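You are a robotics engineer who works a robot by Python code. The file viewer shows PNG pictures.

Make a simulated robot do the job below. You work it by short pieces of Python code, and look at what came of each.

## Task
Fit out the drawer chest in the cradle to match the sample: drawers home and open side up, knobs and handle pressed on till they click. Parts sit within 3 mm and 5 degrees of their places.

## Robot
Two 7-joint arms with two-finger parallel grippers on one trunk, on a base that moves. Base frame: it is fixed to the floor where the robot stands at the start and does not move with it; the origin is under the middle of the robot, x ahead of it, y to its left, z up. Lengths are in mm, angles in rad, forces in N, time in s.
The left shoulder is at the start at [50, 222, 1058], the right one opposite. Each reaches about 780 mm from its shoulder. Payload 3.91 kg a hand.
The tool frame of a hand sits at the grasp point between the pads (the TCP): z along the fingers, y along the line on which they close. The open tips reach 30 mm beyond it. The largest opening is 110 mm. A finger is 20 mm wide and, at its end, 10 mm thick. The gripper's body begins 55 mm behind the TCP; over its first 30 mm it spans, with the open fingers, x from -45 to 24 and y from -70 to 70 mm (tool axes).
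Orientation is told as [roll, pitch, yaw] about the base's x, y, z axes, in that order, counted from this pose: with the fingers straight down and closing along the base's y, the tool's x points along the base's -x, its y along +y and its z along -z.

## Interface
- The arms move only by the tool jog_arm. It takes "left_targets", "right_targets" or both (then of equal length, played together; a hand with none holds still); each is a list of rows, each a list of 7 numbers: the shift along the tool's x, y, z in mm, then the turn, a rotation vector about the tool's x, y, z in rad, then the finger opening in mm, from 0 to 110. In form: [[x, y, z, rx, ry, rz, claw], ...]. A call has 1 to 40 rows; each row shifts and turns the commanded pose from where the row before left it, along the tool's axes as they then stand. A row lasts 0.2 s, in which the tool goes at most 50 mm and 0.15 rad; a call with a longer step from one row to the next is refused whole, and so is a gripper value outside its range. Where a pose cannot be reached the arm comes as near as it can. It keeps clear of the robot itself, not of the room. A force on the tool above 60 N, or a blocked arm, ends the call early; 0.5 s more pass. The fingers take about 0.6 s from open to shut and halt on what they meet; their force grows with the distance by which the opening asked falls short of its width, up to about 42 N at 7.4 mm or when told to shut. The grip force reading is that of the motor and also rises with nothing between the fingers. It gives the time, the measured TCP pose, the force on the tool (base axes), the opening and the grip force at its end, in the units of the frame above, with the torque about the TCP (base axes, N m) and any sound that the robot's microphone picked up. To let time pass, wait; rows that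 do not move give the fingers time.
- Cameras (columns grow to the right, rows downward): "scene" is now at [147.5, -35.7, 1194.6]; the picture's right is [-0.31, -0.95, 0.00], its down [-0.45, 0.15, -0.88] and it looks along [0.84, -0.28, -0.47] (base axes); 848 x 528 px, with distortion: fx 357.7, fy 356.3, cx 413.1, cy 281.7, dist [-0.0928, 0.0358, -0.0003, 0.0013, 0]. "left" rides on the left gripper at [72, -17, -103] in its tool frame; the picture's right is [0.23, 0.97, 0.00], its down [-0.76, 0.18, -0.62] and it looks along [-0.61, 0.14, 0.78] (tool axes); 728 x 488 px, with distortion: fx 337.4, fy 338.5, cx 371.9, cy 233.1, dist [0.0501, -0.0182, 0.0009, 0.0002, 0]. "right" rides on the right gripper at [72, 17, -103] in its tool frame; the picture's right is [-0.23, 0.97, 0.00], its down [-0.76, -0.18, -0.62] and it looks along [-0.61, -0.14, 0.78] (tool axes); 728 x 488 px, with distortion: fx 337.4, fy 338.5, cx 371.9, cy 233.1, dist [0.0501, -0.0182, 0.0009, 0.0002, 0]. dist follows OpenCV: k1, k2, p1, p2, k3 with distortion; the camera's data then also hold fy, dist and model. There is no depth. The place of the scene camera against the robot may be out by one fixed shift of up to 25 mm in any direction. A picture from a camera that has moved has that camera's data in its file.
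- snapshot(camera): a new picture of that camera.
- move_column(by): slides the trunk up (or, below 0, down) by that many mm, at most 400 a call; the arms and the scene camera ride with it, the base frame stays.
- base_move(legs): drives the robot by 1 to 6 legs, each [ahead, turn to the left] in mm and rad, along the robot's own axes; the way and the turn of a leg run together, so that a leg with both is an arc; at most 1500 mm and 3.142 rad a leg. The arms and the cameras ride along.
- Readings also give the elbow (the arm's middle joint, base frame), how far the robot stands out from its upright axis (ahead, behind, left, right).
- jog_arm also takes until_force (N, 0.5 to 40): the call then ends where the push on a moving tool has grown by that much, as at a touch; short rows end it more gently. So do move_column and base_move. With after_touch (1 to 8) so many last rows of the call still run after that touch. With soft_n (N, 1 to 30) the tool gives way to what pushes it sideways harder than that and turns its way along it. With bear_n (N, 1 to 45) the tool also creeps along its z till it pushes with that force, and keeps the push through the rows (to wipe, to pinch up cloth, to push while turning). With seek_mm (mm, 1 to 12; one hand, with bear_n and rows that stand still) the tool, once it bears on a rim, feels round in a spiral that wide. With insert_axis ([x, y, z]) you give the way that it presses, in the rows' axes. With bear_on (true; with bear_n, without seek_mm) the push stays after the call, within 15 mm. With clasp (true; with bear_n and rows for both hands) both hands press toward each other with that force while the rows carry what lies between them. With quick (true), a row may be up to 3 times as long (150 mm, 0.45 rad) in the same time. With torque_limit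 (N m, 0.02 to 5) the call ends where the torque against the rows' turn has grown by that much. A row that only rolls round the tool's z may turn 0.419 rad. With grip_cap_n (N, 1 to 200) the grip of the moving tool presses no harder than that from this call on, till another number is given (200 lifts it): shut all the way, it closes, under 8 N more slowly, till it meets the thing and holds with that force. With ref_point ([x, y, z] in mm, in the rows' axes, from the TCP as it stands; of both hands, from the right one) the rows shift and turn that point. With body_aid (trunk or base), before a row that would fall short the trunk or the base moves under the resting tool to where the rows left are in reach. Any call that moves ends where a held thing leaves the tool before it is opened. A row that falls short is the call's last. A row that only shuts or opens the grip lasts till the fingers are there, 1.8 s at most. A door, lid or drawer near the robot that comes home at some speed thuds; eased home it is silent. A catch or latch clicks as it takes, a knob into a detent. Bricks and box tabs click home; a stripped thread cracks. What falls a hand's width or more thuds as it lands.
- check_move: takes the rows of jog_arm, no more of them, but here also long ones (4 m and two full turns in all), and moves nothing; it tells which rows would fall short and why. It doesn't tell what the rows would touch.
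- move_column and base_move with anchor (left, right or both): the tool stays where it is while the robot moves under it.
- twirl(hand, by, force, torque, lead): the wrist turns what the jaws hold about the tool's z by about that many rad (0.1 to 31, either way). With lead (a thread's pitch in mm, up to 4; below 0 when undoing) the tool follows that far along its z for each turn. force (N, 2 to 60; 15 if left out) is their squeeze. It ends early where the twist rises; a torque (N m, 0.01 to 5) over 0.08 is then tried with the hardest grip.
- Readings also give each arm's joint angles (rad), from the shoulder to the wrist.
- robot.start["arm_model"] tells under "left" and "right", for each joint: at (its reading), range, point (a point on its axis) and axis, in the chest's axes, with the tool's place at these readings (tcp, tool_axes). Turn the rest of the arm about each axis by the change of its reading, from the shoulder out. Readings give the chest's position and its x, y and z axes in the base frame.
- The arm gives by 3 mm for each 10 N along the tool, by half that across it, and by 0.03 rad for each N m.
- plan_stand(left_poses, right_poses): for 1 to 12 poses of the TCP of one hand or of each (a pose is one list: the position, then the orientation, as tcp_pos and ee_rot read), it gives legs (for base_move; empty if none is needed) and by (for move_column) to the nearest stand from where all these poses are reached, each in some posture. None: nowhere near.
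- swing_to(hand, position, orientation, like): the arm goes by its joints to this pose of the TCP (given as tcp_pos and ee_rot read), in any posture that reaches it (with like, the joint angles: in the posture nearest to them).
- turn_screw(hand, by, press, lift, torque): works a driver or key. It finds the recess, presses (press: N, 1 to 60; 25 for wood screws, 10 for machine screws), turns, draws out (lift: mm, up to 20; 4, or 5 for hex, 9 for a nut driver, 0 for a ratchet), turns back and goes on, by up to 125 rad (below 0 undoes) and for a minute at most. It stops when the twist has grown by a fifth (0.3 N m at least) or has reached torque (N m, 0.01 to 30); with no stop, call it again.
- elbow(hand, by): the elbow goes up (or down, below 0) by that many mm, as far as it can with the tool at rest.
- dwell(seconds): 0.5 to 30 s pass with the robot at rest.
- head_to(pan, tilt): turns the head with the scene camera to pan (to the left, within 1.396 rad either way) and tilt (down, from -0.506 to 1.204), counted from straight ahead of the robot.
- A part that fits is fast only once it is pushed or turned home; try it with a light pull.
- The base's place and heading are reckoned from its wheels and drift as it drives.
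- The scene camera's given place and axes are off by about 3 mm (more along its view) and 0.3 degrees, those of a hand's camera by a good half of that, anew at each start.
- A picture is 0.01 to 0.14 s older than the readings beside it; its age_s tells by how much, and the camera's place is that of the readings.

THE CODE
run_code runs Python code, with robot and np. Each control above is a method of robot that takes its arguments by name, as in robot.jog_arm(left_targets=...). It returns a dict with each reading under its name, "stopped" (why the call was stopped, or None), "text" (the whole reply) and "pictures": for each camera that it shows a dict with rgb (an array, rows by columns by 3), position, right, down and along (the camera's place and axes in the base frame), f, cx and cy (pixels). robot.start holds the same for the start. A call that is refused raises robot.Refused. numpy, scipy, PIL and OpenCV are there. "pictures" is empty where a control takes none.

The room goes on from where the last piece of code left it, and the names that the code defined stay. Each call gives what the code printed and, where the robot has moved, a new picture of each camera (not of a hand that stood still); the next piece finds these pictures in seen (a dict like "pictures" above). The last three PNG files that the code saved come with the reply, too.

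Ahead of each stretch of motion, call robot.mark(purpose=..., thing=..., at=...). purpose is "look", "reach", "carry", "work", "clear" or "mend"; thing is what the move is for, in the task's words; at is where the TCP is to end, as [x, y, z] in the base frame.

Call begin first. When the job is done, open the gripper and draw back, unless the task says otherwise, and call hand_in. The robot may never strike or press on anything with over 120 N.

Request:
begin()

```text
The code runs in /workdir/runs/start0.
t: 0.0
left_tcp_pos: [338.3, 43.5, 1174.1]
left_ee_rot: [0.001, 0.0, 0.001]
left_force: [0.1, 0.2, 0.7]
left_ft_torque: [-0.01, 0.0, 0.03]
left_grip_width: 109.8
left_grasp_force: 0.1
left_joint angles: [2.194, 0.312, -1.306, 1.497, -0.951, 2.011, -1.73]
left_elbow: [283.8, 295.0, 1231.0]
right_tcp_pos: [329.6, -328.1, 1220.1]
right_ee_rot: [0.001, 0.0, 0.002]
right_force: [0.5, -0.5, 0.6]
right_ft_torque: [0.04, -0.01, -0.03]
right_grip_width: 110.0
right_grasp_force: 0.1
right_joint angles: [-0.108, 2.379, 0.66, 1.464, -0.731, 1.993, -2.728]
right_elbow: [91.3, -417.0, 1278.4]
trunk travel left (down, up): [-300.0, 182.0]
robot x, y, heading: [-1.4, 1.8, 0.002]
stands out: [383.0, 293.0, 361.0, 491.0]
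chest position: [-0.2, 0.3, 1058.2]
chest axes: [[1.0, 0.0, 0.0], [0.0, 1.0, 0.0], [0.0, 0.0, 1.0]]
head pan, tilt: [-0.319, 0.489]
at 0 s; pictures: scene, right, left
```

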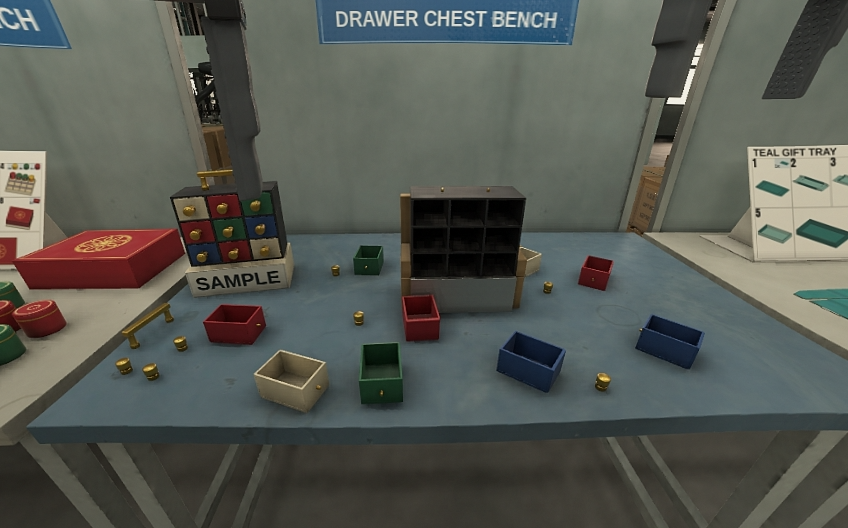

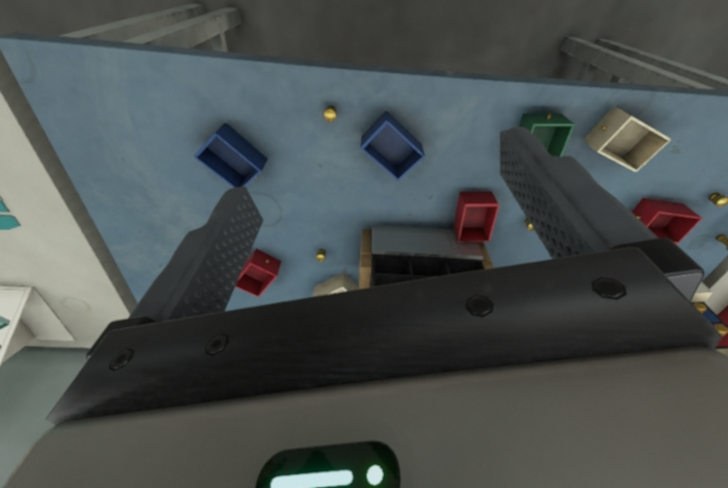

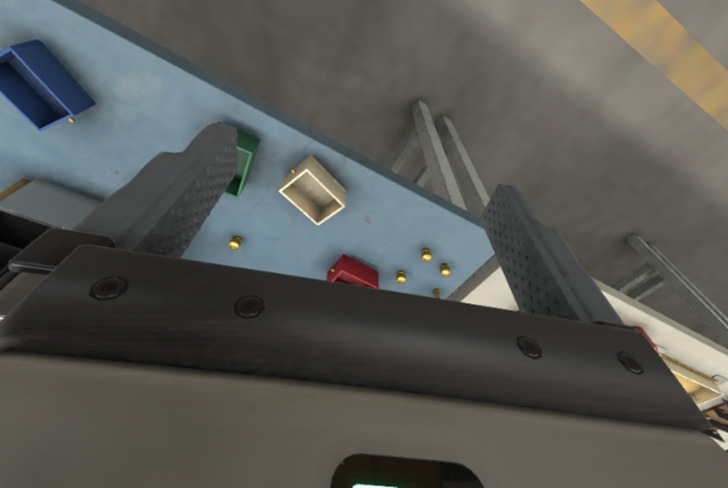

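```python
import numpy as np, cv2, json
from PIL import Image
s=robot.start
print(s.keys())
for k,v in s.items():
    if k not in('pictures','text'): print(k, v)
for c,p in s['pictures'].items():
    print(c,{k:v for k,v in p.items() if k!='rgb'})
def crop(p,x0,y0,x1,y1,sc,name):
    im=p['rgb'] if isinstance(p,dict) else p
    a=np.ascontiguousarray(im[y0:y1,x0:x1]).astype(np.uint8)
    a=cv2.resize(a,None,fx=sc,fy=sc,interpolation=cv2.INTER_CUBIC)
    Image.fromarray(a).save(name)
P=s['pictures']['scene']
crop(P,150,150,330,310,6,'a.png')
crop(P,380,170,640,350,5,'b.png')
crop(P,100,230,460,430,4,'c.png')
```

```text
dict_keys(['stopped', 'text', 't', 'left_tcp_pos', 'left_ee_rot', 'left_force', 'left_ft_torque', 'left_grip_width', 'left_grasp_force', 'left_joint angles', 'left_elbow', 'right_tcp_pos', 'right_ee_rot', 'right_force', 'right_ft_torque', 'right_grip_width', 'right_grasp_force', 'right_joint angles', 'right_elbow', 'trunk travel left (down, up)', 'robot x, y, heading', 'stands out', 'chest position', 'chest axes', 'head pan, tilt', 'pictures', 'arm_model'])
stopped None
t 0.0
left_tcp_pos [338.3, 43.5, 1174.1]
left_ee_rot [0.001, 0.0, 0.001]
left_force [0.1, 0.2, 0.7]
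left_ft_torque [-0.01, 0.0, 0.03]
left_grip_width 109.8
left_grasp_force 0.1
left_joint angles [2.194, 0.312, -1.306, 1.497, -0.951, 2.011, -1.73]
left_elbow [283.8, 295.0, 1231.0]
right_tcp_pos [329.6, -328.1, 1220.1]
right_ee_rot [0.001, 0.0, 0.002]
right_force [0.5, -0.5, 0.6]
right_ft_torque [0.04, -0.01, -0.03]
right_grip_width 110.0
right_grasp_force 0.1
right_joint angles [-0.108, 2.379, 0.66, 1.464, -0.731, 1.993, -2.728]
right_elbow [91.3, -417.0, 1278.4]
trunk travel left (down, up) [-300.0, 182.0]
robot x, y, heading [-1.4, 1.8, 0.002]
stands out [383.0, 293.0, 361.0, 491.0]
chest position [-0.2, 0.3, 1058.2]
chest axes [[1.0, 0.0, 0.0], [0.0, 1.0, 0.0], [0.0, 0.0, 1.0]]
head pan, tilt [-0.319, 0.489]
arm_model {'left': {'at': [2.19388, 0.31172, -1.30551, 1.49749, -0.95086, 2.00992, -1.73014], 'range': [[-1.15192, 2.96706], [-0.40143, 2.56563], [-2.56563, 2.56563], [0.03491, 2.51327], [-2.86234, 2.86234], [-2.00713, 2.00713], [-3.00197, 3.00197]], 'point': [[50.0, 157.8, 0.0], [50.0, 222.2, 0.0], [119.0, 249.6, 49.6], [281.8, 295.2, 173.0], [310.3, 220.3, 222.7], [338.5, 45.3, 306.0], [338.5, 45.3, 251.0]], 'axis': [[0.0, -1.0, 0.0], [-0.5836, 0.0, 0.8121], [-0.7729, -0.3067, -0.5554], [0.6284, -0.2495, -0.7368], [-0.1439, 0.8935, -0.4253], [0.9873, 0.1589, -0.0002], [0.0001, 0.0002, 1.0]], 'slides': [False, False, False, False, False, False, False], 'tcp': [338.5, 45.2, 116.0], 'tool_axes': [[-1.0, -0.0001, 0.0001], [-0.0001, 1.0, -0.0002], [-0.0001, -0.0002, -1.0]]}, 'right': {'at': [-0.10891, 2.37853, 0.66043, 1.46433, -0.73112, 1.99317, -2.72743], 'range': [[-1.15192, 2.96706], [-0.40143, 2.56563], [-2.56563, 2.56563], [0.03491, 2.51327], [-2.86234, 2.86234], [-2.00713, 2.00713], [-3.00197, 3.00197]], 'point': [[50.0, -157.8, 0.0], [50.0, -222.2, 0.0], [57.0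, -283.9, 64.1], [90.0, -419.1, 220.5], [166.7, -399.9, 271.9], [330.2, -327.9, 352.2], [330.2, -327.9, 297.2]], 'axis': [[0.0, -1.0, 0.0], [-0.9941, 0.0, 0.1086], [0.0785, -0.6912, 0.7184], [-0.5505, 0.5708, 0.6093], [0.8348, 0.3674, 0.4101], [-0.4029, 0.9152, 0.0003], [0.0, 0.0004, -1.0]], 'slides': [False, False, False, False, False, False, False], 'tcp': [330.2, -327.9, 162.2], 'tool_axes': [[-1.0, -0.0005, 0.0], [-0.0005, 1.0, 0.0004], [0.0, 0.0004, -1.0]]}}
scene {'position': array([ 147.5,  -35.7, 1194.6]), 'right': array([-0.3147, -0.9492,  0.    ]), 'down': array([-0.4455,  0.1477, -0.883 ]), 'along': array([ 0.8382, -0.2779, -0.4693]), 'f': 357.7, 'cx': 413.1, 'cy': 281.7, 'fy': 356.3, 'dist': array([-0.0928,  0.0358, -0.0003,  0.0013,  0.    ]), 'model': 'radial', 'age_s': 0.015}
right {'position': array([ 257.8, -311.8, 1323.7]), 'right': array([ 0.2262,  0.9741, -0.001 ]), 'down': array([ 0.7618, -0.1763,  0.6233]), 'along': array([ 0.607 , -0.1417, -0.782 ]), 'f': 337.4, 'cx': 371.9, 'cy': 233.1, 'fy': 338.5, 'dist': array([ 0.0501, -0.0182,  0.0009,  0.0002,  0.    ]), 'model': 'radial', 'age_s': 0.023}
left {'position': array([ 265.4,   28.2, 1277.4]), 'right': array([-0.2276,  0.9737, -0.0012]), 'down': array([0.7613, 0.1788, 0.6233]), 'along': array([ 0.6072,  0.1409, -0.782 ]), 'f': 337.4, 'cx': 371.9, 'cy': 233.1, 'fy': 338.5, 'dist': array([ 0.0501, -0.0182,  0.0009,  0.0002,  0.    ]), 'model': 'radial', 'age_s': 0.027}
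at 0 s; pictures: a.png, b.png, c.png
```

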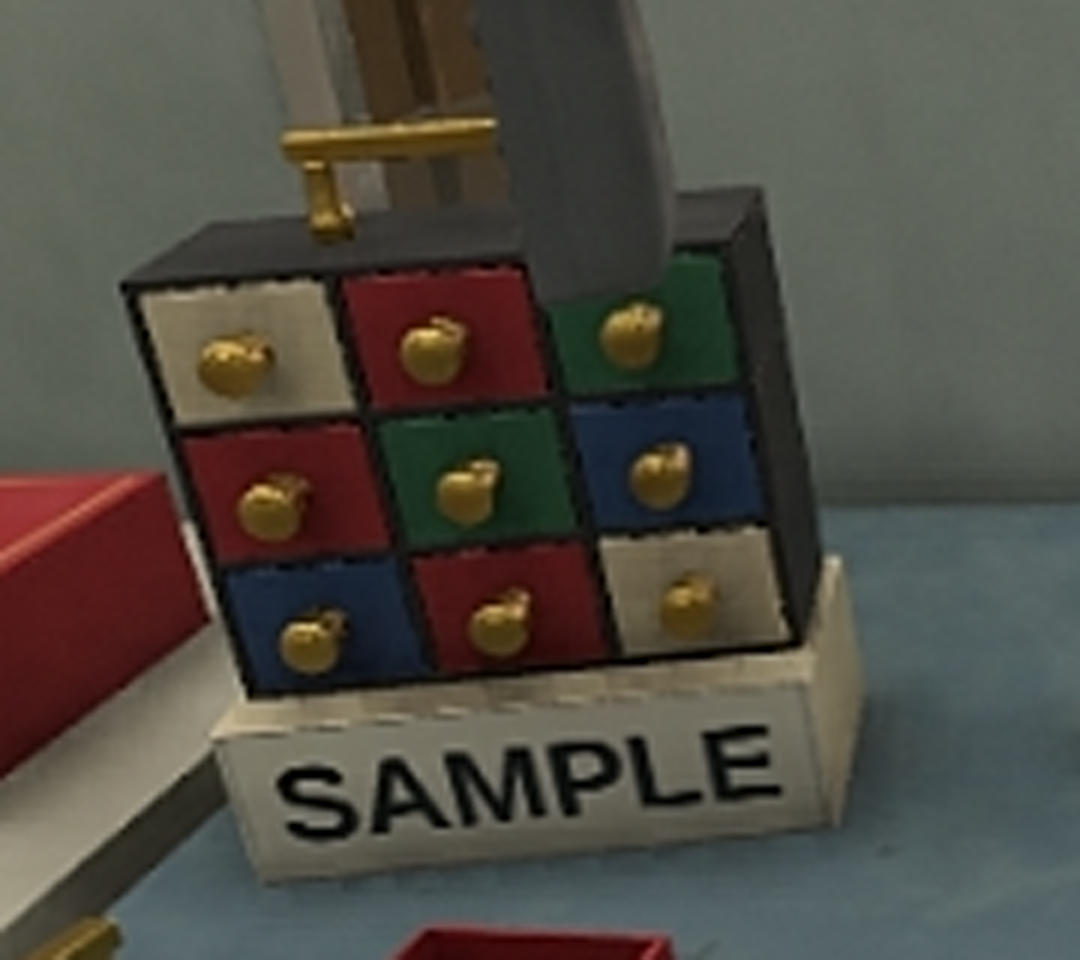

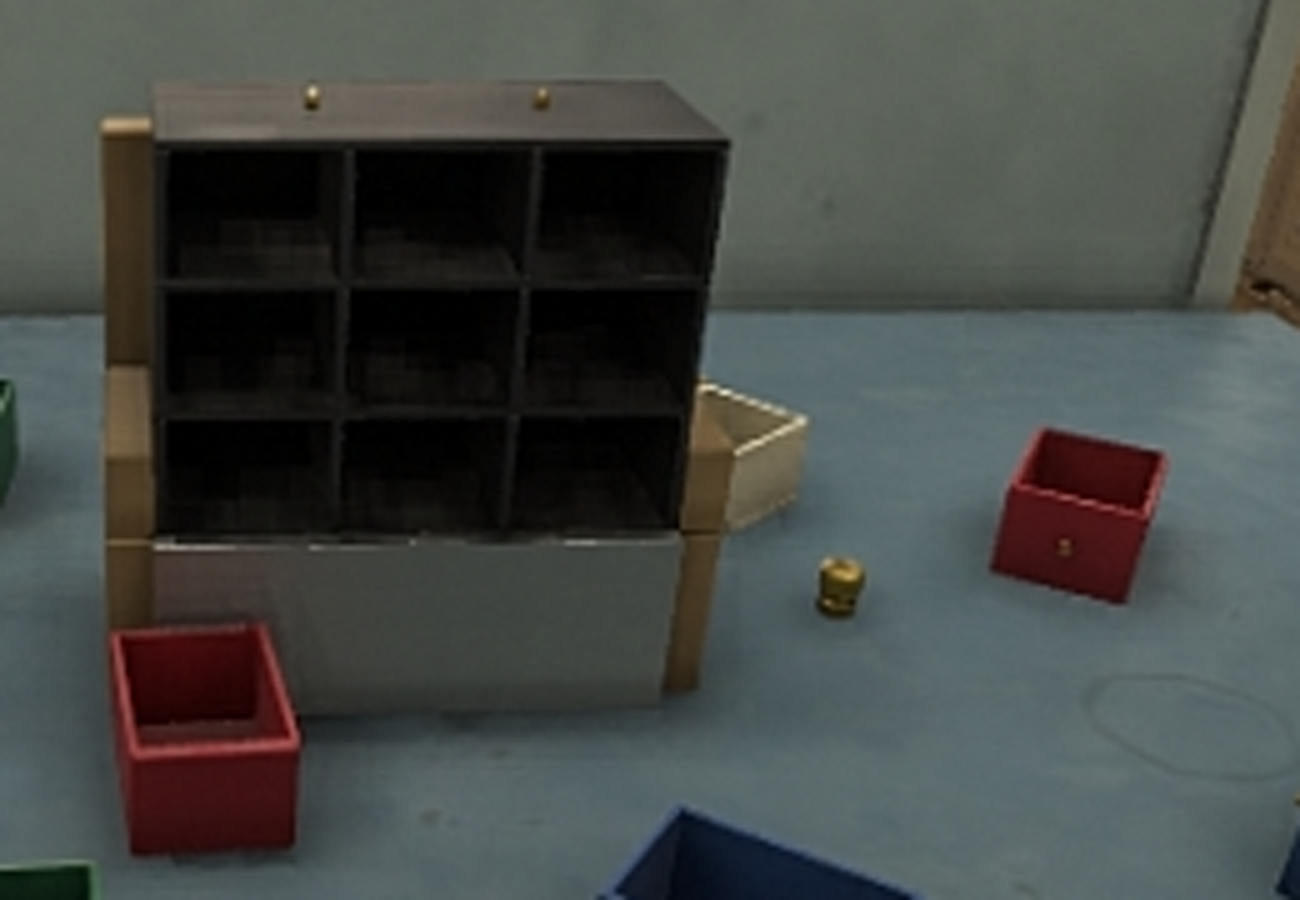

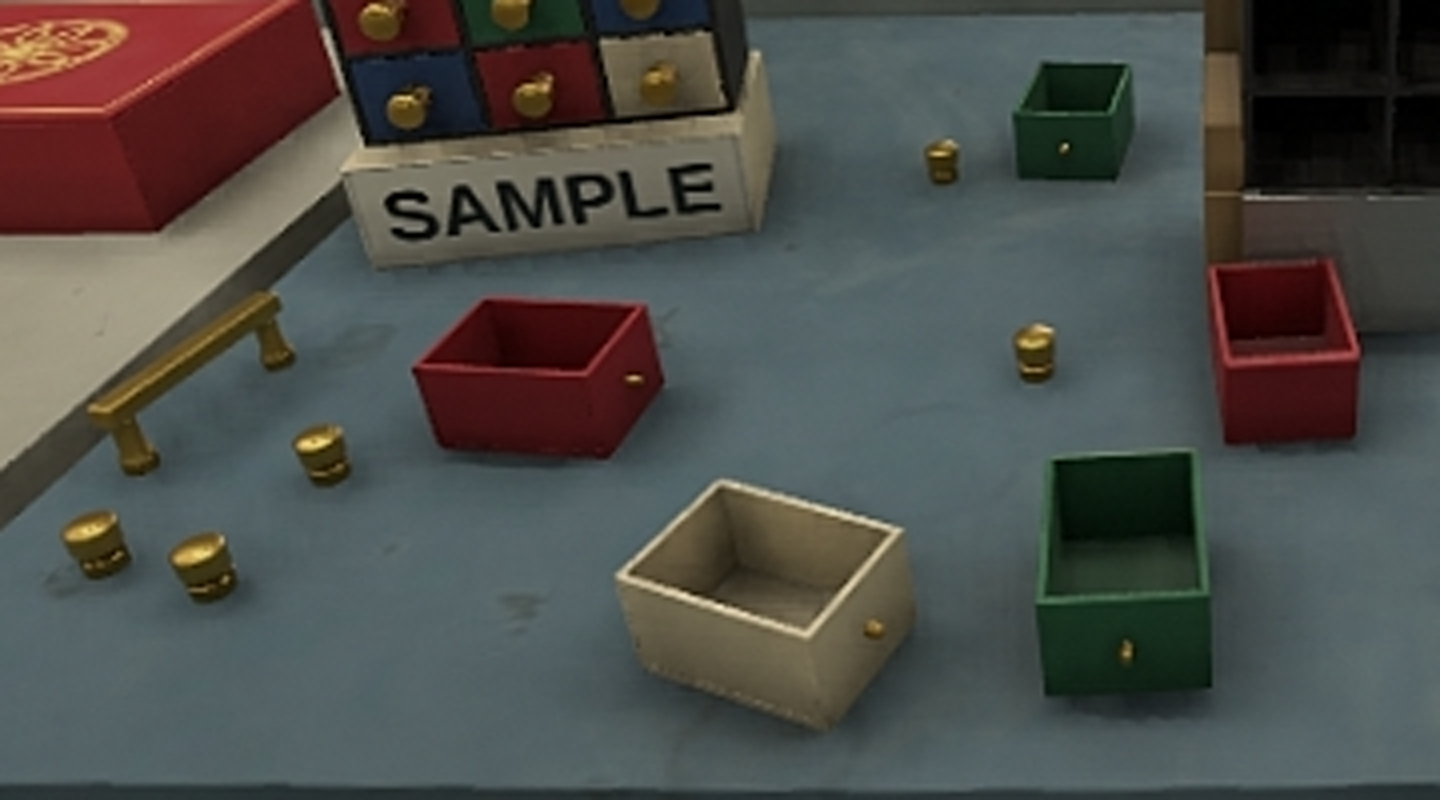

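```python
from scipy.spatial.transform import Rotation as Ro
from scipy.optimize import least_squares
np.set_printoptions(precision=2,suppress=True,linewidth=160)
def Kd(p): return np.array([[p['f'],0,p['cx']],[0,p['fy'],p['cy']],[0,0,1.]]),np.array(p['dist'],float)
def Rc(p):
    M=np.stack([p['right'],p['down'],p['along']],1)
    U,_,V=np.linalg.svd(M); return U@V
def ray(p,uv):
    K,d=Kd(p)
    x=cv2.undistortPointsIter(np.array(uv,float).reshape(-1,1,2),K,d,None,None,(3,50,1e-9)).reshape(-1,2)
    v=np.c_[x,np.ones(len(x))]@Rc(p).T
    v/=np.linalg.norm(v,axis=1)[:,None]
    return v[0] if np.ndim(uv)==1 else v
def proj(p,X):
    K,d=Kd(p); X2=np.array(X,float).reshape(-1,3)
    Xc=(X2-p['position'])@Rc(p)
    x=Xc[:,0]/Xc[:,2];y=Xc[:,1]/Xc[:,2];r2=x*x+y*y
    f=1+d[0]*r2+d[1]*r2*r2
    xd=x*f+2*d[2]*x*y+d[3]*(r2+2*x*x); yd=y*f+d[2]*(r2+2*y*y)+2*d[3]*x*y
    o=np.c_[K[0,0]*xd+K[0,2],K[1,1]*yd+K[1,2]]
    return o[0] if np.ndim(X)==1 else o
def onz(p,uv,z):
    v=ray(p,uv); t=(z-p['position'][2])/v[...,2]
    return p['position']+v*np.asarray(t)[...,None]
def tri(obs):
    A=np.zeros((3,3));b=np.zeros(3)
    for p,uv in obs:
        v=ray(p,uv);M=np.eye(3)-np.outer(v,v);A+=M;b+=M@p['position']
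    X=np.linalg.solve(A,b)
    return X,[np.round(proj(p,X)-uv,1) for p,uv in obs]
S0=s['pictures']['scene'];R0=s['pictures']['right'];L0=s['pictures']['left']
print(tri([(S0,(603,381)),(R0,(329.5,114))]))
print(tri([(S0,(548,287)),(R0,(321,255))]))
print(tri([(S0,(359,318)),(R0,(530,226)),(L0,(235,242))]))
print(tri([(S0,(151,371)),(R0,(718,199)),(L0,(426,255))]))
print(tri([(R0,(530,226)),(L0,(235,242))]))
print(tri([(R0,(718,199)),(L0,(426,255))]))
crop(R0,180,90,460,310,5,'a.png')
crop(R0,440,80,728,300,5,'b.png')
crop(S0,480,300,720,410,6,'c.png')
```

```text
(array([ 411.65, -409.12,  837.1 ]), [array([1.4, 0.9]), array([1. , 1.2])])
(array([ 669.13, -507.19,  837.67]), [array([1.3, 1. ]), array([1.1, 1.2])])
(array([ 688.96, -115.32,  830.64]), [array([1.9, 1.3]), array([ 1.2, -0.3]), array([0.3, 1.8])])
(array([739.96, 256.54, 753.34]), [array([8.2, 2.8]), array([  5. , -12.5]), array([-0.9, 13.2])])
(array([ 689.36, -116.8 ,  828.11]), [array([-0.2, -0.8]), array([-0.1,  0.9])])
(array([744.37, 254.6 , 743.27]), [array([ -1.3, -13.1]), array([-2.9, 11.2])])
at 0 s; pictures: a.png, b.png, c.png
```

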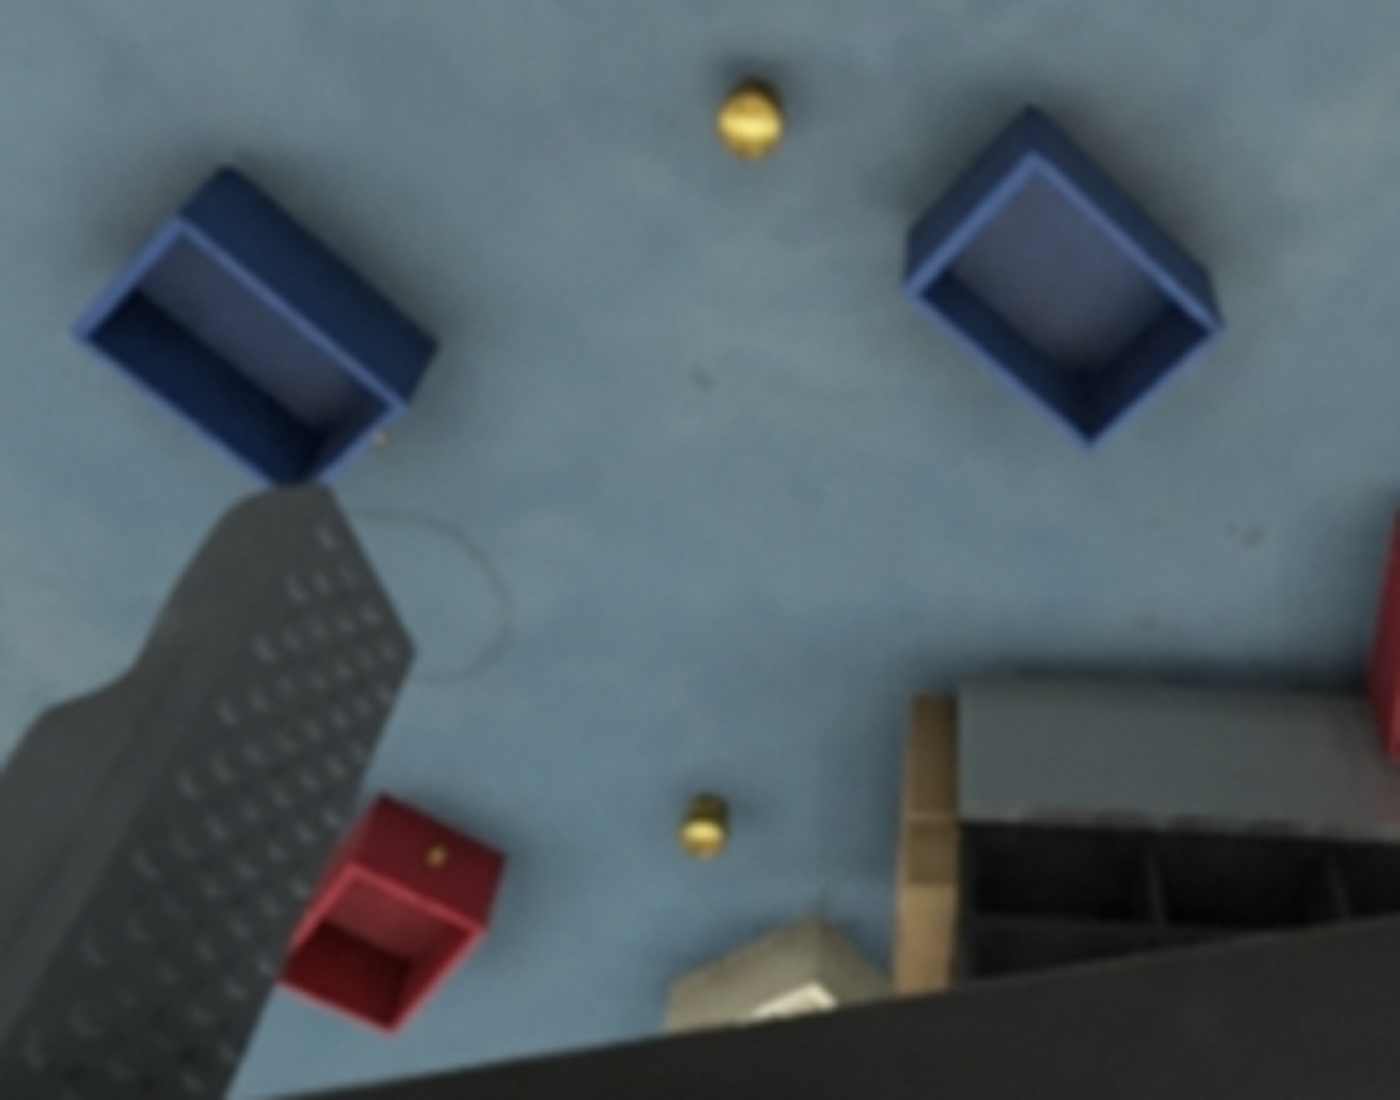

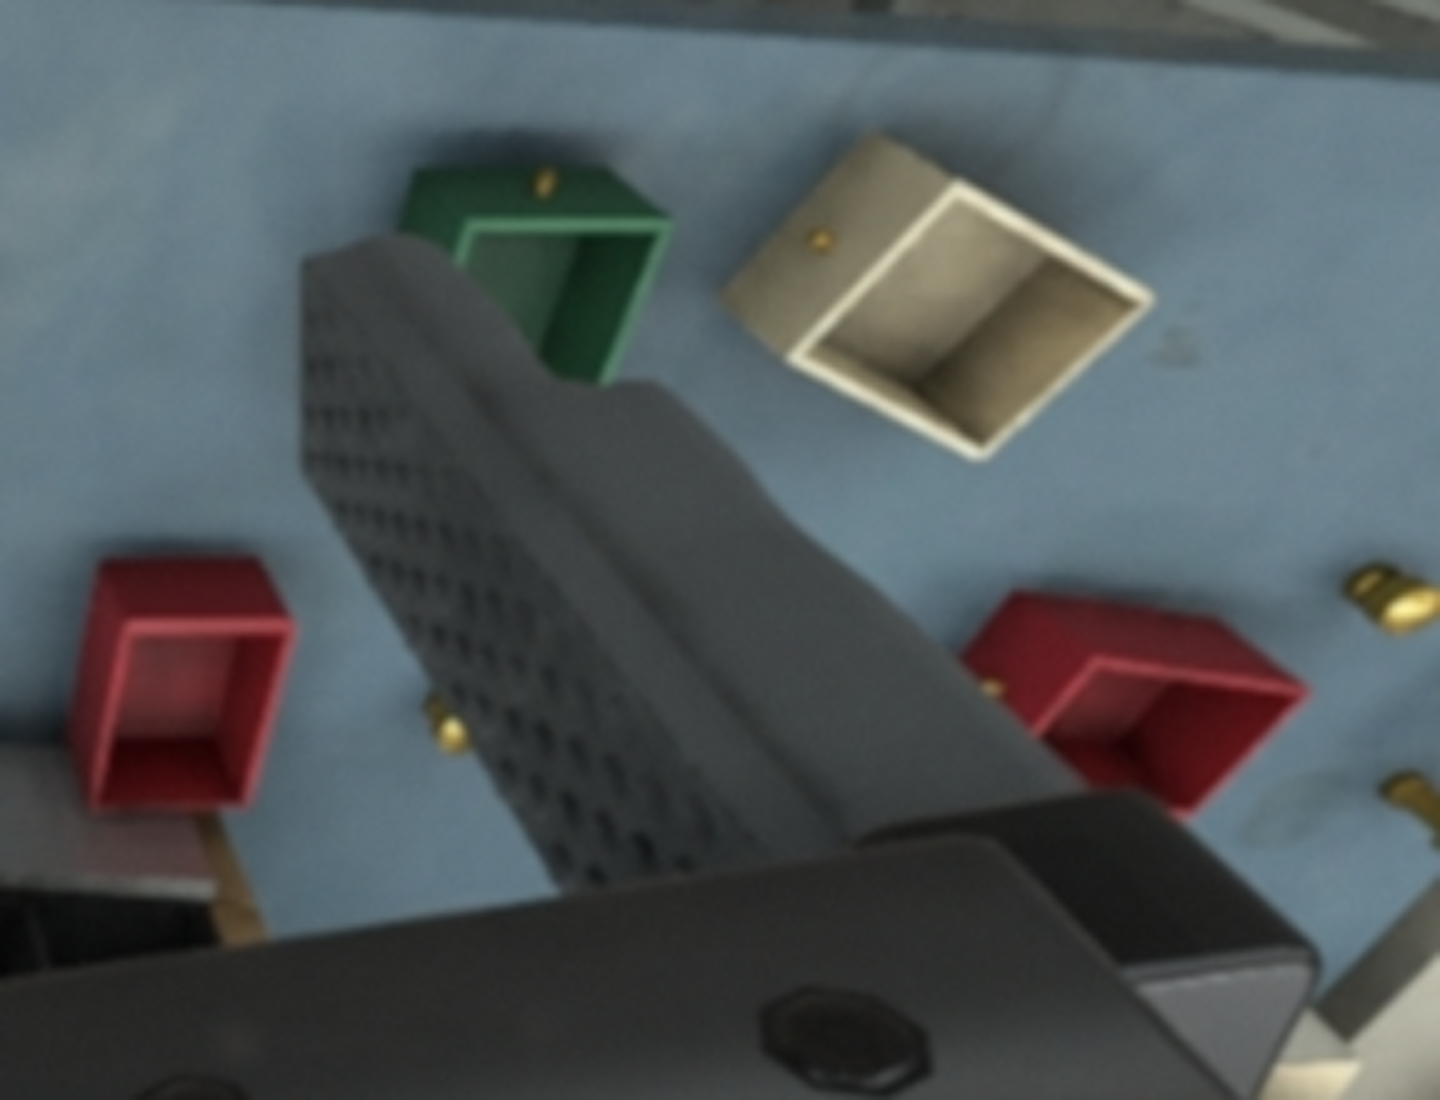

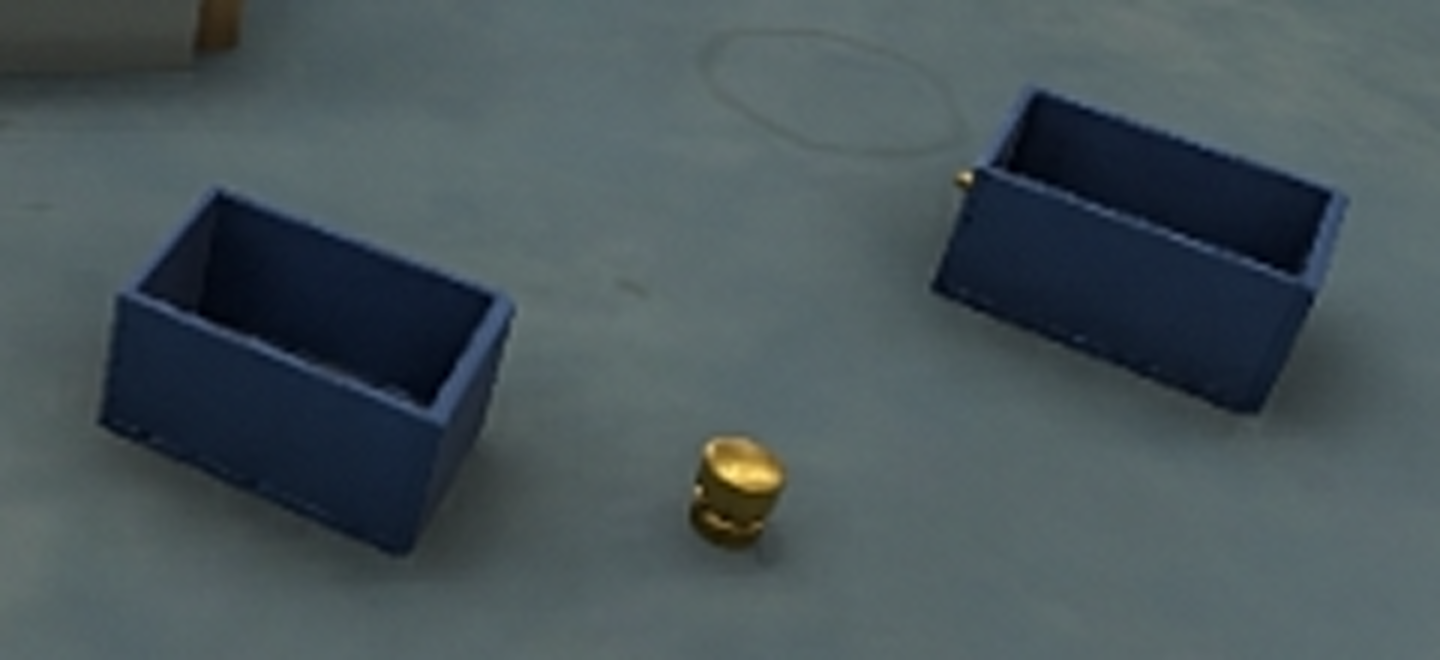

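```python
crop(L0,0,20,280,260,5,'a.png')
crop(L0,220,120,500,320,5,'b.png')
def cp(x0,y0,sc): return lambda *pts:[np.array([x0+(u+.5)/sc-.5,y0+(v+.5)/sc-.5]) for u,v in pts]
c1=cp(100,230,4);c2=cp(480,300,6);c3=cp(380,170,5);r1=cp(180,90,5);r2=cp(440,80,5)
OB={ # name: list of (cam, top pts, bottom pts)
'creamA':[('S',c1((617,577),(722,479),(905,529),(808,639)),c1((640,668),(823,730),(917,622))),('R',r2((956,177),(1157,297),(980,463),(785,357)),r2((875,130),(720,297)))],
'greenA':[('S',c1((1047,455),(1197,449),(1212,596),(1036,603)),c1((1044,696),(1213,687))),('R',r2((463,217),(673,215)),r2((415,170),(605,166)))],
'redA':[('S',c1((413,368),(483,297),(646,303),(592,374)),c1((441,451),(607,458),(665,383))),('R',r2((1095,658),(1312,690),(1190,815)),r2((1015,592),(1210,618)))],
'redB':[('S',c1((1208,265),(1332,259),(1361,359),(1222,365)),c1((1225,445),(1357,437))),('R',r2((123,620),(296,617),(250,808),(90,812)),r2((100,560),(258,557)))],
'greenB':[('S',c1((1041,62),(1132,63),(1115,116),(1013,115)),c1((1018,179),(1117,180)))],
'blueA':[('S',c2((117,296),(217,186),(516,303),(443,427)),c2((98,422),(407,558))),('R',r1((1034,150),(903,291),(1090,452),(1227,326)),r1((1030,103)))],
'blueB':[('S',c2((975,168),(1032,86),(1351,199),(1314,290)),c2((932,290),(1257,415))),('R',r1((181,213),(70,331),(408,408)),r1((226,164),(440,346)))],
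'redC':[('S',c3((1007,485),(1043,426),(1170,452),(1148,518)),c3((990,569),(1126,604))),('R',r1((354,864),(487,929),(393,1036)),r1((384,793),(508,857)))]}
for n,o in OB.items():
    T=onz(S0,np.array(o[0][1]),862)
    print(n,T.mean(0),[ (round(np.linalg.norm(T[(i+1)%4]-T[i]),1), round(float(np.degrees(np.arctan2(*(T[(i+1)%4]-T[i])[1::-1]))),1)) for i in range(4)])
print('edge',onz(S0,np.array([(28,428),(400,428),(700,417),(847,408),(632,232),(300,234),(190,290)]),820))
```

```text
creamA [553.69   8.05 862.  ] [(np.float64(56.6), -38.2), (np.float64(78.8), -128.1), (np.float64(57.4), 141.1), (np.float64(78.2), 51.4)]
greenA [ 532.55 -114.79  862.  ] [(np.float64(56.3), -104.3), (np.float64(79.4), 167.2), (np.float64(57.7), 75.3), (np.float64(79.0), -13.9)]
redA [728.93 100.74 862.  ] [(np.float64(57.4), -21.4), (np.float64(78.5), -111.5), (np.float64(56.0), 159.7), (np.float64(79.6), 69.5)]
redB [ 648.31 -213.93  862.  ] [(np.float64(57.7), -102.8), (np.float64(83.4), 167.2), (np.float64(57.6), 76.0), (np.float64(82.2), -12.7)]
greenB [ 919.03 -180.53  862.  ] [(np.float64(56.4), -110.4), (np.float64(79.4), 159.1), (np.float64(58.2), 70.1), (np.float64(79.9), -22.2)]
blueA [ 483.57 -332.84  862.  ] [(np.float64(58.3), -56.8), (np.float64(79.8), -147.2), (np.float64(55.4), 124.4), (np.float64(81.0), 34.9)]
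blueB [ 448.06 -582.06  862.  ] [(np.float64(57.6), -63.6), (np.float64(80.0), -153.6), (np.float64(54.4), 116.5), (np.float64(80.2), 28.7)]
redC [ 694.38 -654.38  862.  ] [(np.float64(79.2), -53.1), (np.float64(56.0), -139.7), (np.float64(81.4), 128.5), (np.float64(58.3), 38.0)]
edge [[  587.11   348.41   820.  ]
 [  444.49  -116.53   820.  ]
 [  326.7   -500.07   820.  ]
 [  274.56  -706.82   820.  ]
 [  917.5  -1018.28   820.  ]
 [ 1217.61   -29.42   820.  ]
 [  934.34   223.26   820.  ]]
at 0 s; pictures: a.png, b.png
```

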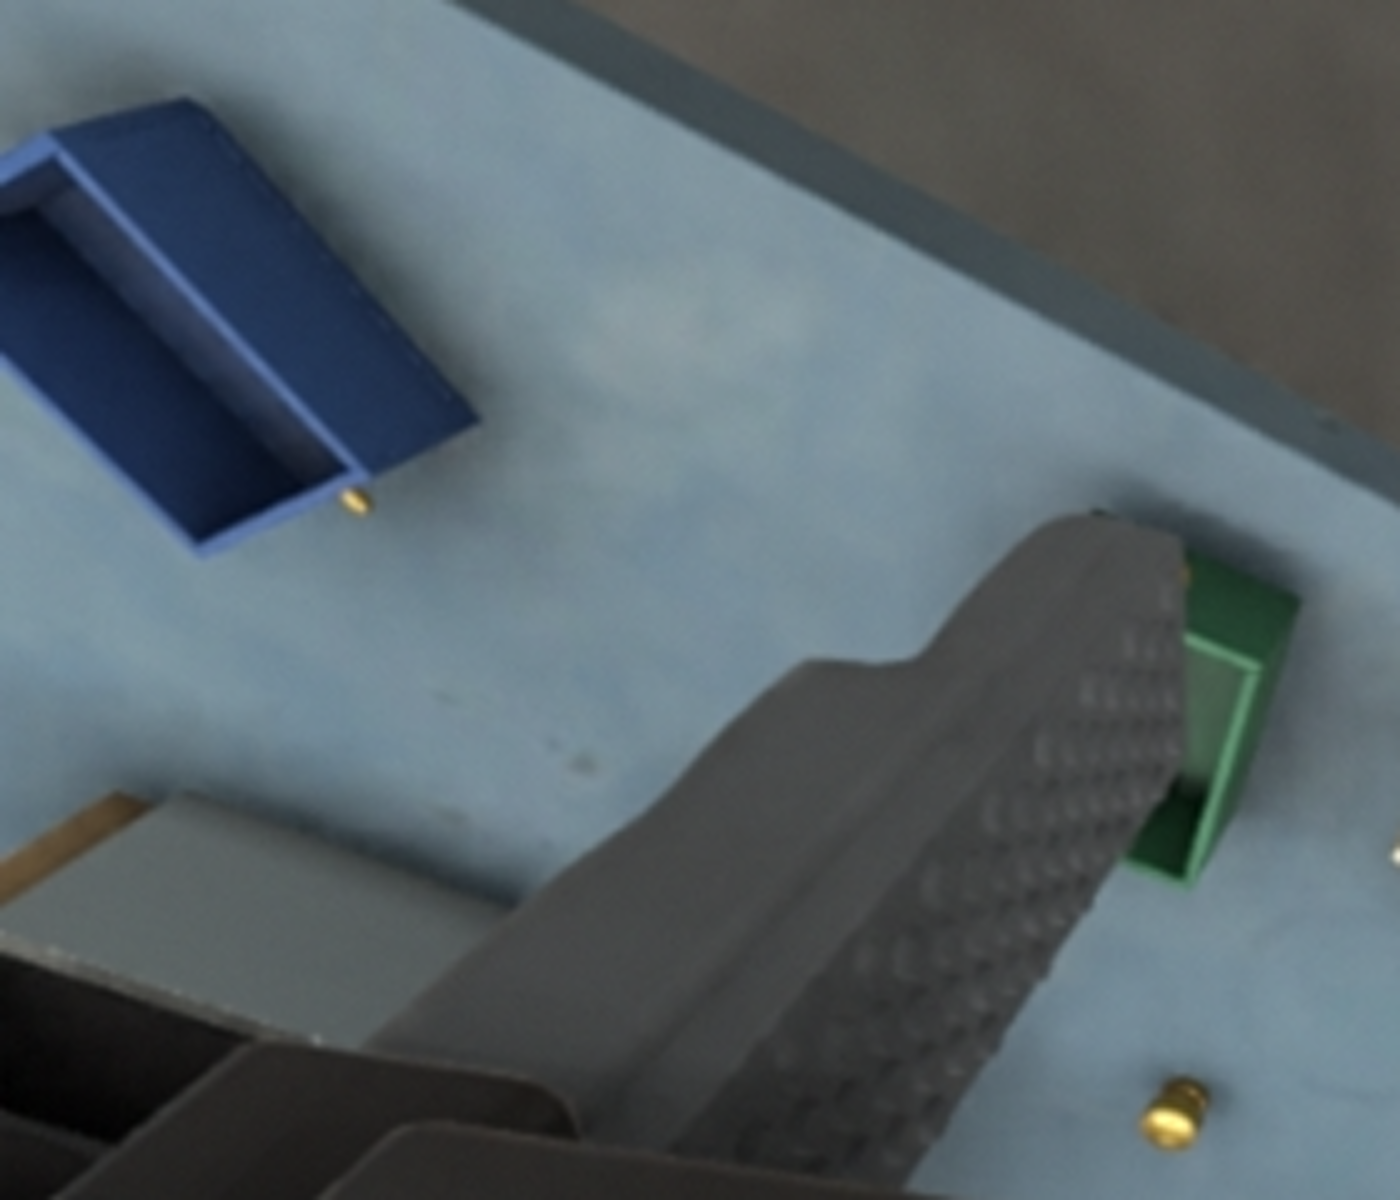

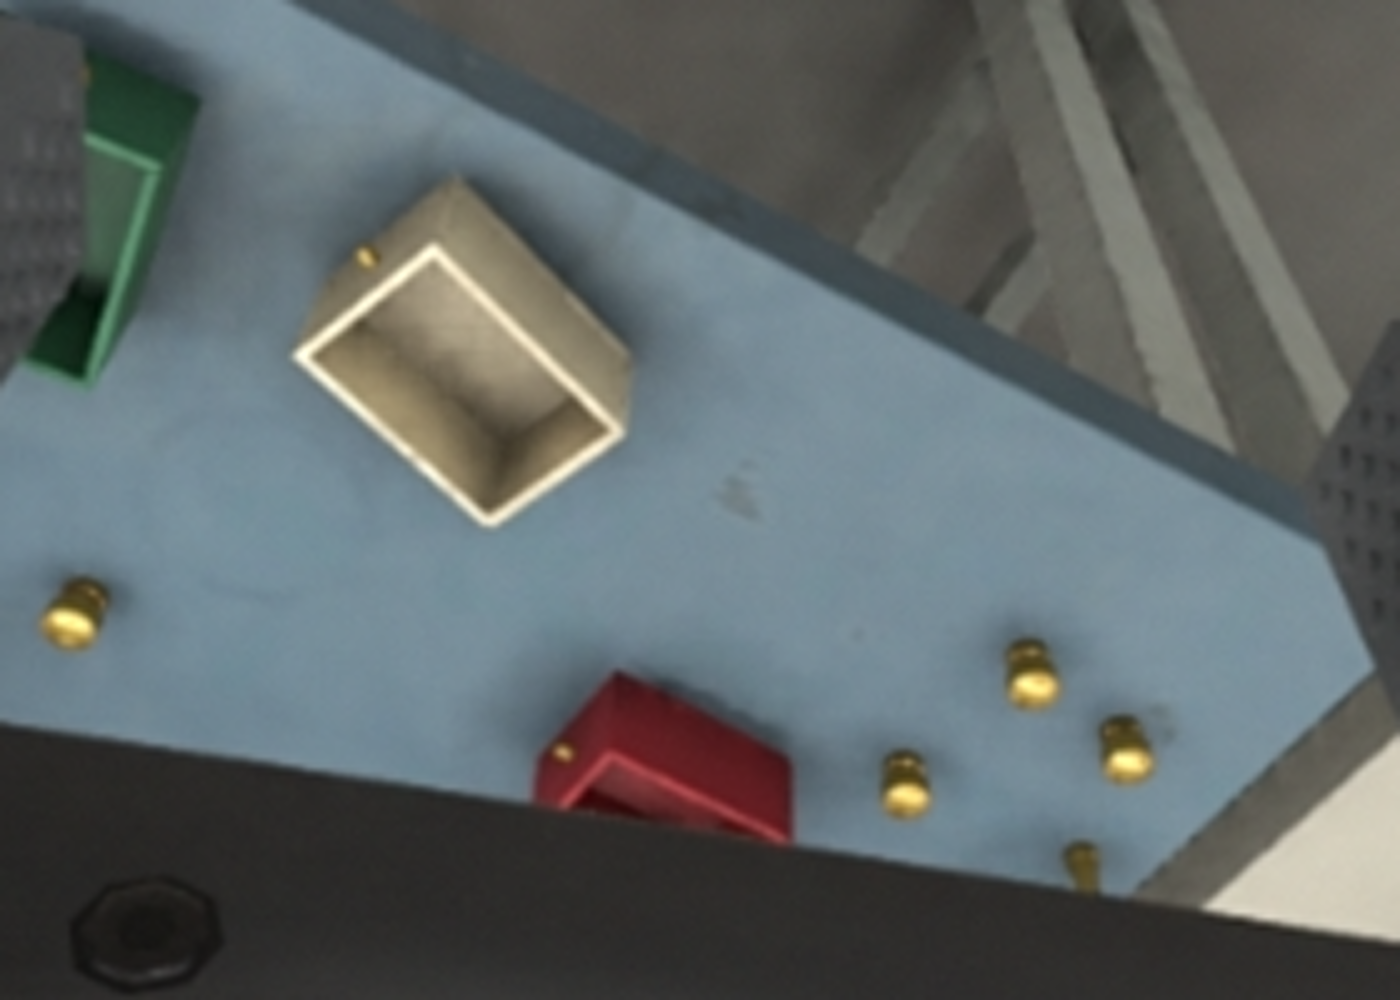

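```python
l1=cp(0,20,5);l2=cp(220,120,5)
OB['blueA'].append(('L',l1((50,132),(372,478),(200,560)),l1((188,96),(484,419))))
OB['greenA'].append(('L',l1((1262,665),(1192,887)),l1((1302,600))))
OB['creamA'].append(('L',l2((433,240),(628,433),(490,530),(291,355)),l2((457,175),(635,360))))
OB['redA'].append(('L',l2((611,752)),l2((620,671),(792,762))))
yaw0=dict(creamA=52,greenA=-13.5,redA=69,redB=167,greenB=-21.5,blueA=-146,blueB=-152,redC=-52)
names=list(OB)
CAM={'S':S0,'R':R0,'L':L0}
def adj(p,d):
    q=dict(p); Rm=Ro.from_rotvec(d[3:]).as_matrix()
    q['position']=p['position']+d[:3]
    for k in('right','down','along'): q[k]=Rm@p[k]
    return q
def Rz(a): return np.array([[np.cos(a),-np.sin(a),0],[np.sin(a),np.cos(a),0],[0,0,1.]])
def corners(x,y,a,L,W,z):
    return np.array([[sx*L/2,sy*W/2,0] for sx in(-1,1) for sy in(-1,1)])@Rz(a).T+[x,y,z]
x0=[79,57,40,820]+[0]*18
for n in names:
    T=onz(S0,np.array(OB[n][0][1]),862).mean(0); x0+=[T[0],T[1],np.radians(yaw0[n])]
x0=np.array(x0,float)
def res(x):
    L,W,H,z=x[:4]; r=[]
    cams={k:adj(CAM[k],x[4+6*i:10+6*i]) for i,k in enumerate('SRL')}
    for i,n in enumerate(names):
        px,py,a=x[22+3*i:25+3*i]
        for c,top,bot in OB[n]:
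            for pts,zz in((top,z+H),(bot,z)):
                U=proj(cams[c],corners(px,py,a,L,W,zz))
                for u in pts:
                    j=np.argmin(np.linalg.norm(U-u,axis=1)); r+=list((U[j]-u)/0.5)
    r+=list(x[4:7]/12)+list(x[7:10]/0.004)+list(x[10:13]/1.5)+list(x[13:16]/0.003)+list(x[16:19]/1.5)+list(x[19:22]/0.003)
    return np.array(r)
sol=least_squares(res,x0,loss='soft_l1',x_scale='jac')
x=sol.x;print(x[:4],np.sqrt(np.mean(sol.fun**2))*.5)
for i in range(3):print(x[4+6*i:7+6*i],np.degrees(x[7+6*i:10+6*i]))
for i,n in enumerate(names):print(n,x[22+3*i:24+3*i],np.degrees(x[24+3*i]))
S0a=adj(S0,x[4:10]); ZT=x[3]
print('edge',onz(S0a,np.array([(28,428),(400,428),(700,417),(847,408),(632,232),(300,234),(190,290)]),ZT))
print('plinth',onz(S0a,np.array(c3((300,712),(662,706),(668,692),(697,690))),ZT))
for uv in [(603,388),(548,291),(359,323),(335.5,274),(181.5,348),(152,377),(125.5,371.5),(135,345),(170,319.5)]:
    print(uv,onz(S0a,np.array(uv,float),ZT+2))
```

```text
[ 78.14  55.85  40.7  823.49] 0.43111256219579003
[-3.29 -4.92 -5.11] [ 0.16 -0.12  0.04]
[-0.74  0.25  2.09] [ 0.1  -0.01  0.14]
[ 0.82 -0.18 -1.77] [ 0.04  0.03 -0.09]
creamA [543.08   4.1 ] 51.42801709884867
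greenA [ 521.82 -116.92] -13.574776447140943
redA [715.72  95.11] 67.56822522394432
redB [ 635.47 -213.92] 167.91480798378774
greenB [ 903.02 -181.27] -21.56278847334594
blueA [ 474.2  -330.09] -145.54201615745998
blueB [ 438.84 -573.12] -152.77216684450357
redC [ 678.86 -643.4 ] -51.68510534948933
edge [[ 576.55  337.99  823.49]
 [ 435.57 -118.48  823.49]
 [ 320.02 -492.17  823.49]
 [ 269.11 -692.57  823.49]
 [ 896.04 -996.59  823.49]
 [1197.13  -32.69  823.49]
 [ 918.58  215.59  823.49]]
plinth [[ 668.14 -265.22  823.49]
 [ 627.51 -397.21  823.49]
 [ 635.49 -404.87  823.49]
 [ 633.07 -416.36  823.49]]
(603, 388) [ 404.89 -408.1   825.49]
(548, 291) [ 666.99 -509.    825.49]
(359, 323) [ 677.18 -113.6   825.49]
(335.5, 274) [889.07 -99.24 825.49]
(181.5, 348) [695.5  183.99 825.49]
(152, 377) [631.27 211.7  825.49]
(125.5, 371.5) [657.36 256.11 825.49]
(135, 345) [728.9  265.04 825.49]
(170, 319.5) [798.17 226.36 825.49]
at 0 s; pictures: none, as the robot has not moved
```

```python
ch=c3((153,141),(730,141),(155,543),(683,537),(152,82),(664,81),(662,706),(312,107),(542,108))
def chpts(v):
    cx,cy,a,W,D,z0,z1,sp,pd=v
    P=np.array([[0,W/2,z1],[0,-W/2,z1],[0,W/2,z0],[0,-W/2,z0],[D,W/2,z1],[D,-W/2,z1],[0,-W/2,ZT],[pd,sp/2,z1],[pd,-sp/2,z1]])
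    return P@Rz(a).T+[cx,cy,0]
rr=r1((960,680),(960,820))
def res(v):
    P=chpts(v); return np.r_[(proj(S0a,P)-np.array(ch)).ravel(),(proj(adj(R0,x[10:16]),P[[6,3]])-np.array(rr)).ravel()]
so=least_squares(res,[655,-310,-0.3,185,85,890,1020,80,40]);print(so.x,so.fun)
print(np.degrees(so.x[2]))
# cream B
print(onz(S0a,np.array(c3((810,419),(703,381),(735,455))),ZT+40.5),onz(S0a,np.array(c3((798,497),(727,530))),ZT))
print(onz(adj(R0,x[10:16]),np.array(r1((820,915),(670,990))),ZT),onz(adj(R0,x[10:16]),np.array(r1((822,985))),ZT+40.5))
# sample
ca=cp(150,150,6)
print('sample',onz(S0a,np.array(ca((265,882),(838,822),(868,690))),ZT))
AM=s['arm_model']
def fk(hand,q,full=False):
    m=AM[hand]; R=np.eye(3);t=np.zeros(3);pts=[];axs=[]
    for i in range(7):
        p=R@np.array(m['point'][i])+t; a=R@np.array(m['axis'][i]); a/=np.linalg.norm(a)
        pts.append(p);axs.append(a)
        th=q[i]-m['at'][i]
        K=np.array([[0,-a[2],a[1]],[a[2],0,-a[0]],[-a[1],a[0],0]]);Ri=np.eye(3)+np.sin(th)*K+(1-np.cos(th))*K@K
        R=Ri@R; t=Ri@(t-p)+p
    P=R@np.array(m['tcp'])+t; Rt=R@np.array(m['tool_axes']).T
    return (P,Rt,np.array(pts),np.array(axs)) if full else (P,Rt)
for h in('left','right'):
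    P,Rt,pts,axs=fk(h,np.zeros(7),True);print(h,P,Rt,pts,axs,sep='\n')
```

```text
[ 658.92 -305.99   -0.3   190.55   87.08  895.8  1040.44   80.14   44.86] [ 0.17  0.35  1.44 -0.06  0.29 -0.55 -0.26 -0.75 -0.4  -0.05  0.19 -0.16 -1.06 -0.95 -0.08  0.22 -0.08 -0.12  0.23  0.6   0.26 -1.57]
-16.9622443020503
[[ 765.8  -557.49  863.99]
 [ 821.54 -536.13  863.99]
 [ 742.34 -500.63  863.99]] [[ 766.07 -558.68  823.49]
 [ 747.19 -506.44  823.49]]
[[ 736.71 -482.09  823.49]
 [ 765.99 -558.12  823.49]] [[ 735.98 -478.3   863.99]]
sample [[883.88 201.2  823.49]
 [864.37   4.33 823.49]
 [977.95  -9.69 823.49]]
left
[  49.95  222.11 -775.66]
[[-1.  0. -0.]
 [ 0.  1. -0.]
 [ 0. -0. -1.]]
[[  50.    157.8     0.  ]
 [  50.    222.2     0.  ]
 [  50.02  222.22  -89.29]
 [  69.94  222.2  -297.64]
 [  49.98  222.22 -389.81]
 [  49.95  222.2  -585.66]
 [  49.95  222.19 -640.66]]
[[ 0. -1.  0.]
 [ 1.  0.  0.]
 [-0. -0.  1.]
 [-0. -1.  0.]
 [ 0.  0.  1.]
 [-0. -1.  0.]
 [ 0.  0.  1.]]
right
[  50.15 -222.24 -775.67]
[[-1. -0.  0.]
 [-0.  1. -0.]
 [-0. -0. -1.]]
[[  50.   -157.8     0.  ]
 [  50.   -222.2     0.  ]
 [  50.01 -222.17  -89.25]
 [  70.03 -222.12 -297.64]
 [  50.04 -222.17 -389.8 ]
 [  50.1  -222.2  -585.67]
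 [  50.12 -222.19 -640.67]]
[[ 0. -1.  0.]
 [-1.  0. -0.]
 [ 0.  0. -1.]
 [ 0. -1. -0.]
 [ 0.  0. -1.]
 [ 0. -1. -0.]
 [ 0. -0. -1.]]
at 0 s; pictures: none, as the robot has not moved
```

```python
robot.mark(purpose="look",thing="room for the base in front of the bench",at=[329.6,-328.1,1220.1])
r=robot.head_to(pan=-0.3,tilt=1.1)
print(r['text'])
S1=robot.snapshot(camera='scene')['pictures']['scene']
print({k:v for k,v in S1.items() if k!='rgb'})
```

```text
t: 1.4
left_tcp_pos: [338.3, 43.5, 1174.1]
left_ee_rot: [0.001, 0.0, 0.001]
left_force: [0.3, 0.1, -0.1]
left_ft_torque: [0.01, 0.0, 0.0]
left_grip_width: 109.8
left_grasp_force: 0.1
left_joint angles: [2.194, 0.312, -1.306, 1.497, -0.951, 2.011, -1.73]
left_elbow: [283.8, 295.0, 1231.0]
right_tcp_pos: [329.6, -328.1, 1220.1]
right_ee_rot: [0.001, 0.0, 0.002]
right_force: [0.4, -0.1, -0.3]
right_ft_torque: [0.02, -0.01, -0.03]
right_grip_width: 110.0
right_grasp_force: 0.0
right_joint angles: [-0.108, 2.379, 0.66, 1.464, -0.731, 1.993, -2.728]
right_elbow: [91.3, -417.0, 1278.4]
trunk travel left (down, up): [-300.0, 182.0]
robot x, y, heading: [-1.4, 1.8, 0.002]
stands out: [383.0, 293.0, 361.0, 491.0]
chest position: [-0.2, 0.3, 1058.2]
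chest axes: [[1.0, 0.0, 0.0], [0.0, 1.0, 0.0], [0.0, 0.0, 1.0]]
head pan, tilt: [-0.302, 1.098]
{'position': array([ 111.2,  -22.2, 1135.5]), 'right': array([-0.3 , -0.95,  0.  ]), 'down': array([-0.85,  0.26, -0.46]), 'along': array([ 0.43, -0.14, -0.89]), 'f': 357.7, 'cx': 413.1, 'cy': 281.7, 'fy': 356.3, 'dist': array([-0.09,  0.04, -0.  ,  0.  ,  0.  ]), 'model': 'radial', 'age_s': 0.03}
at 1 s; pictures: scene
```

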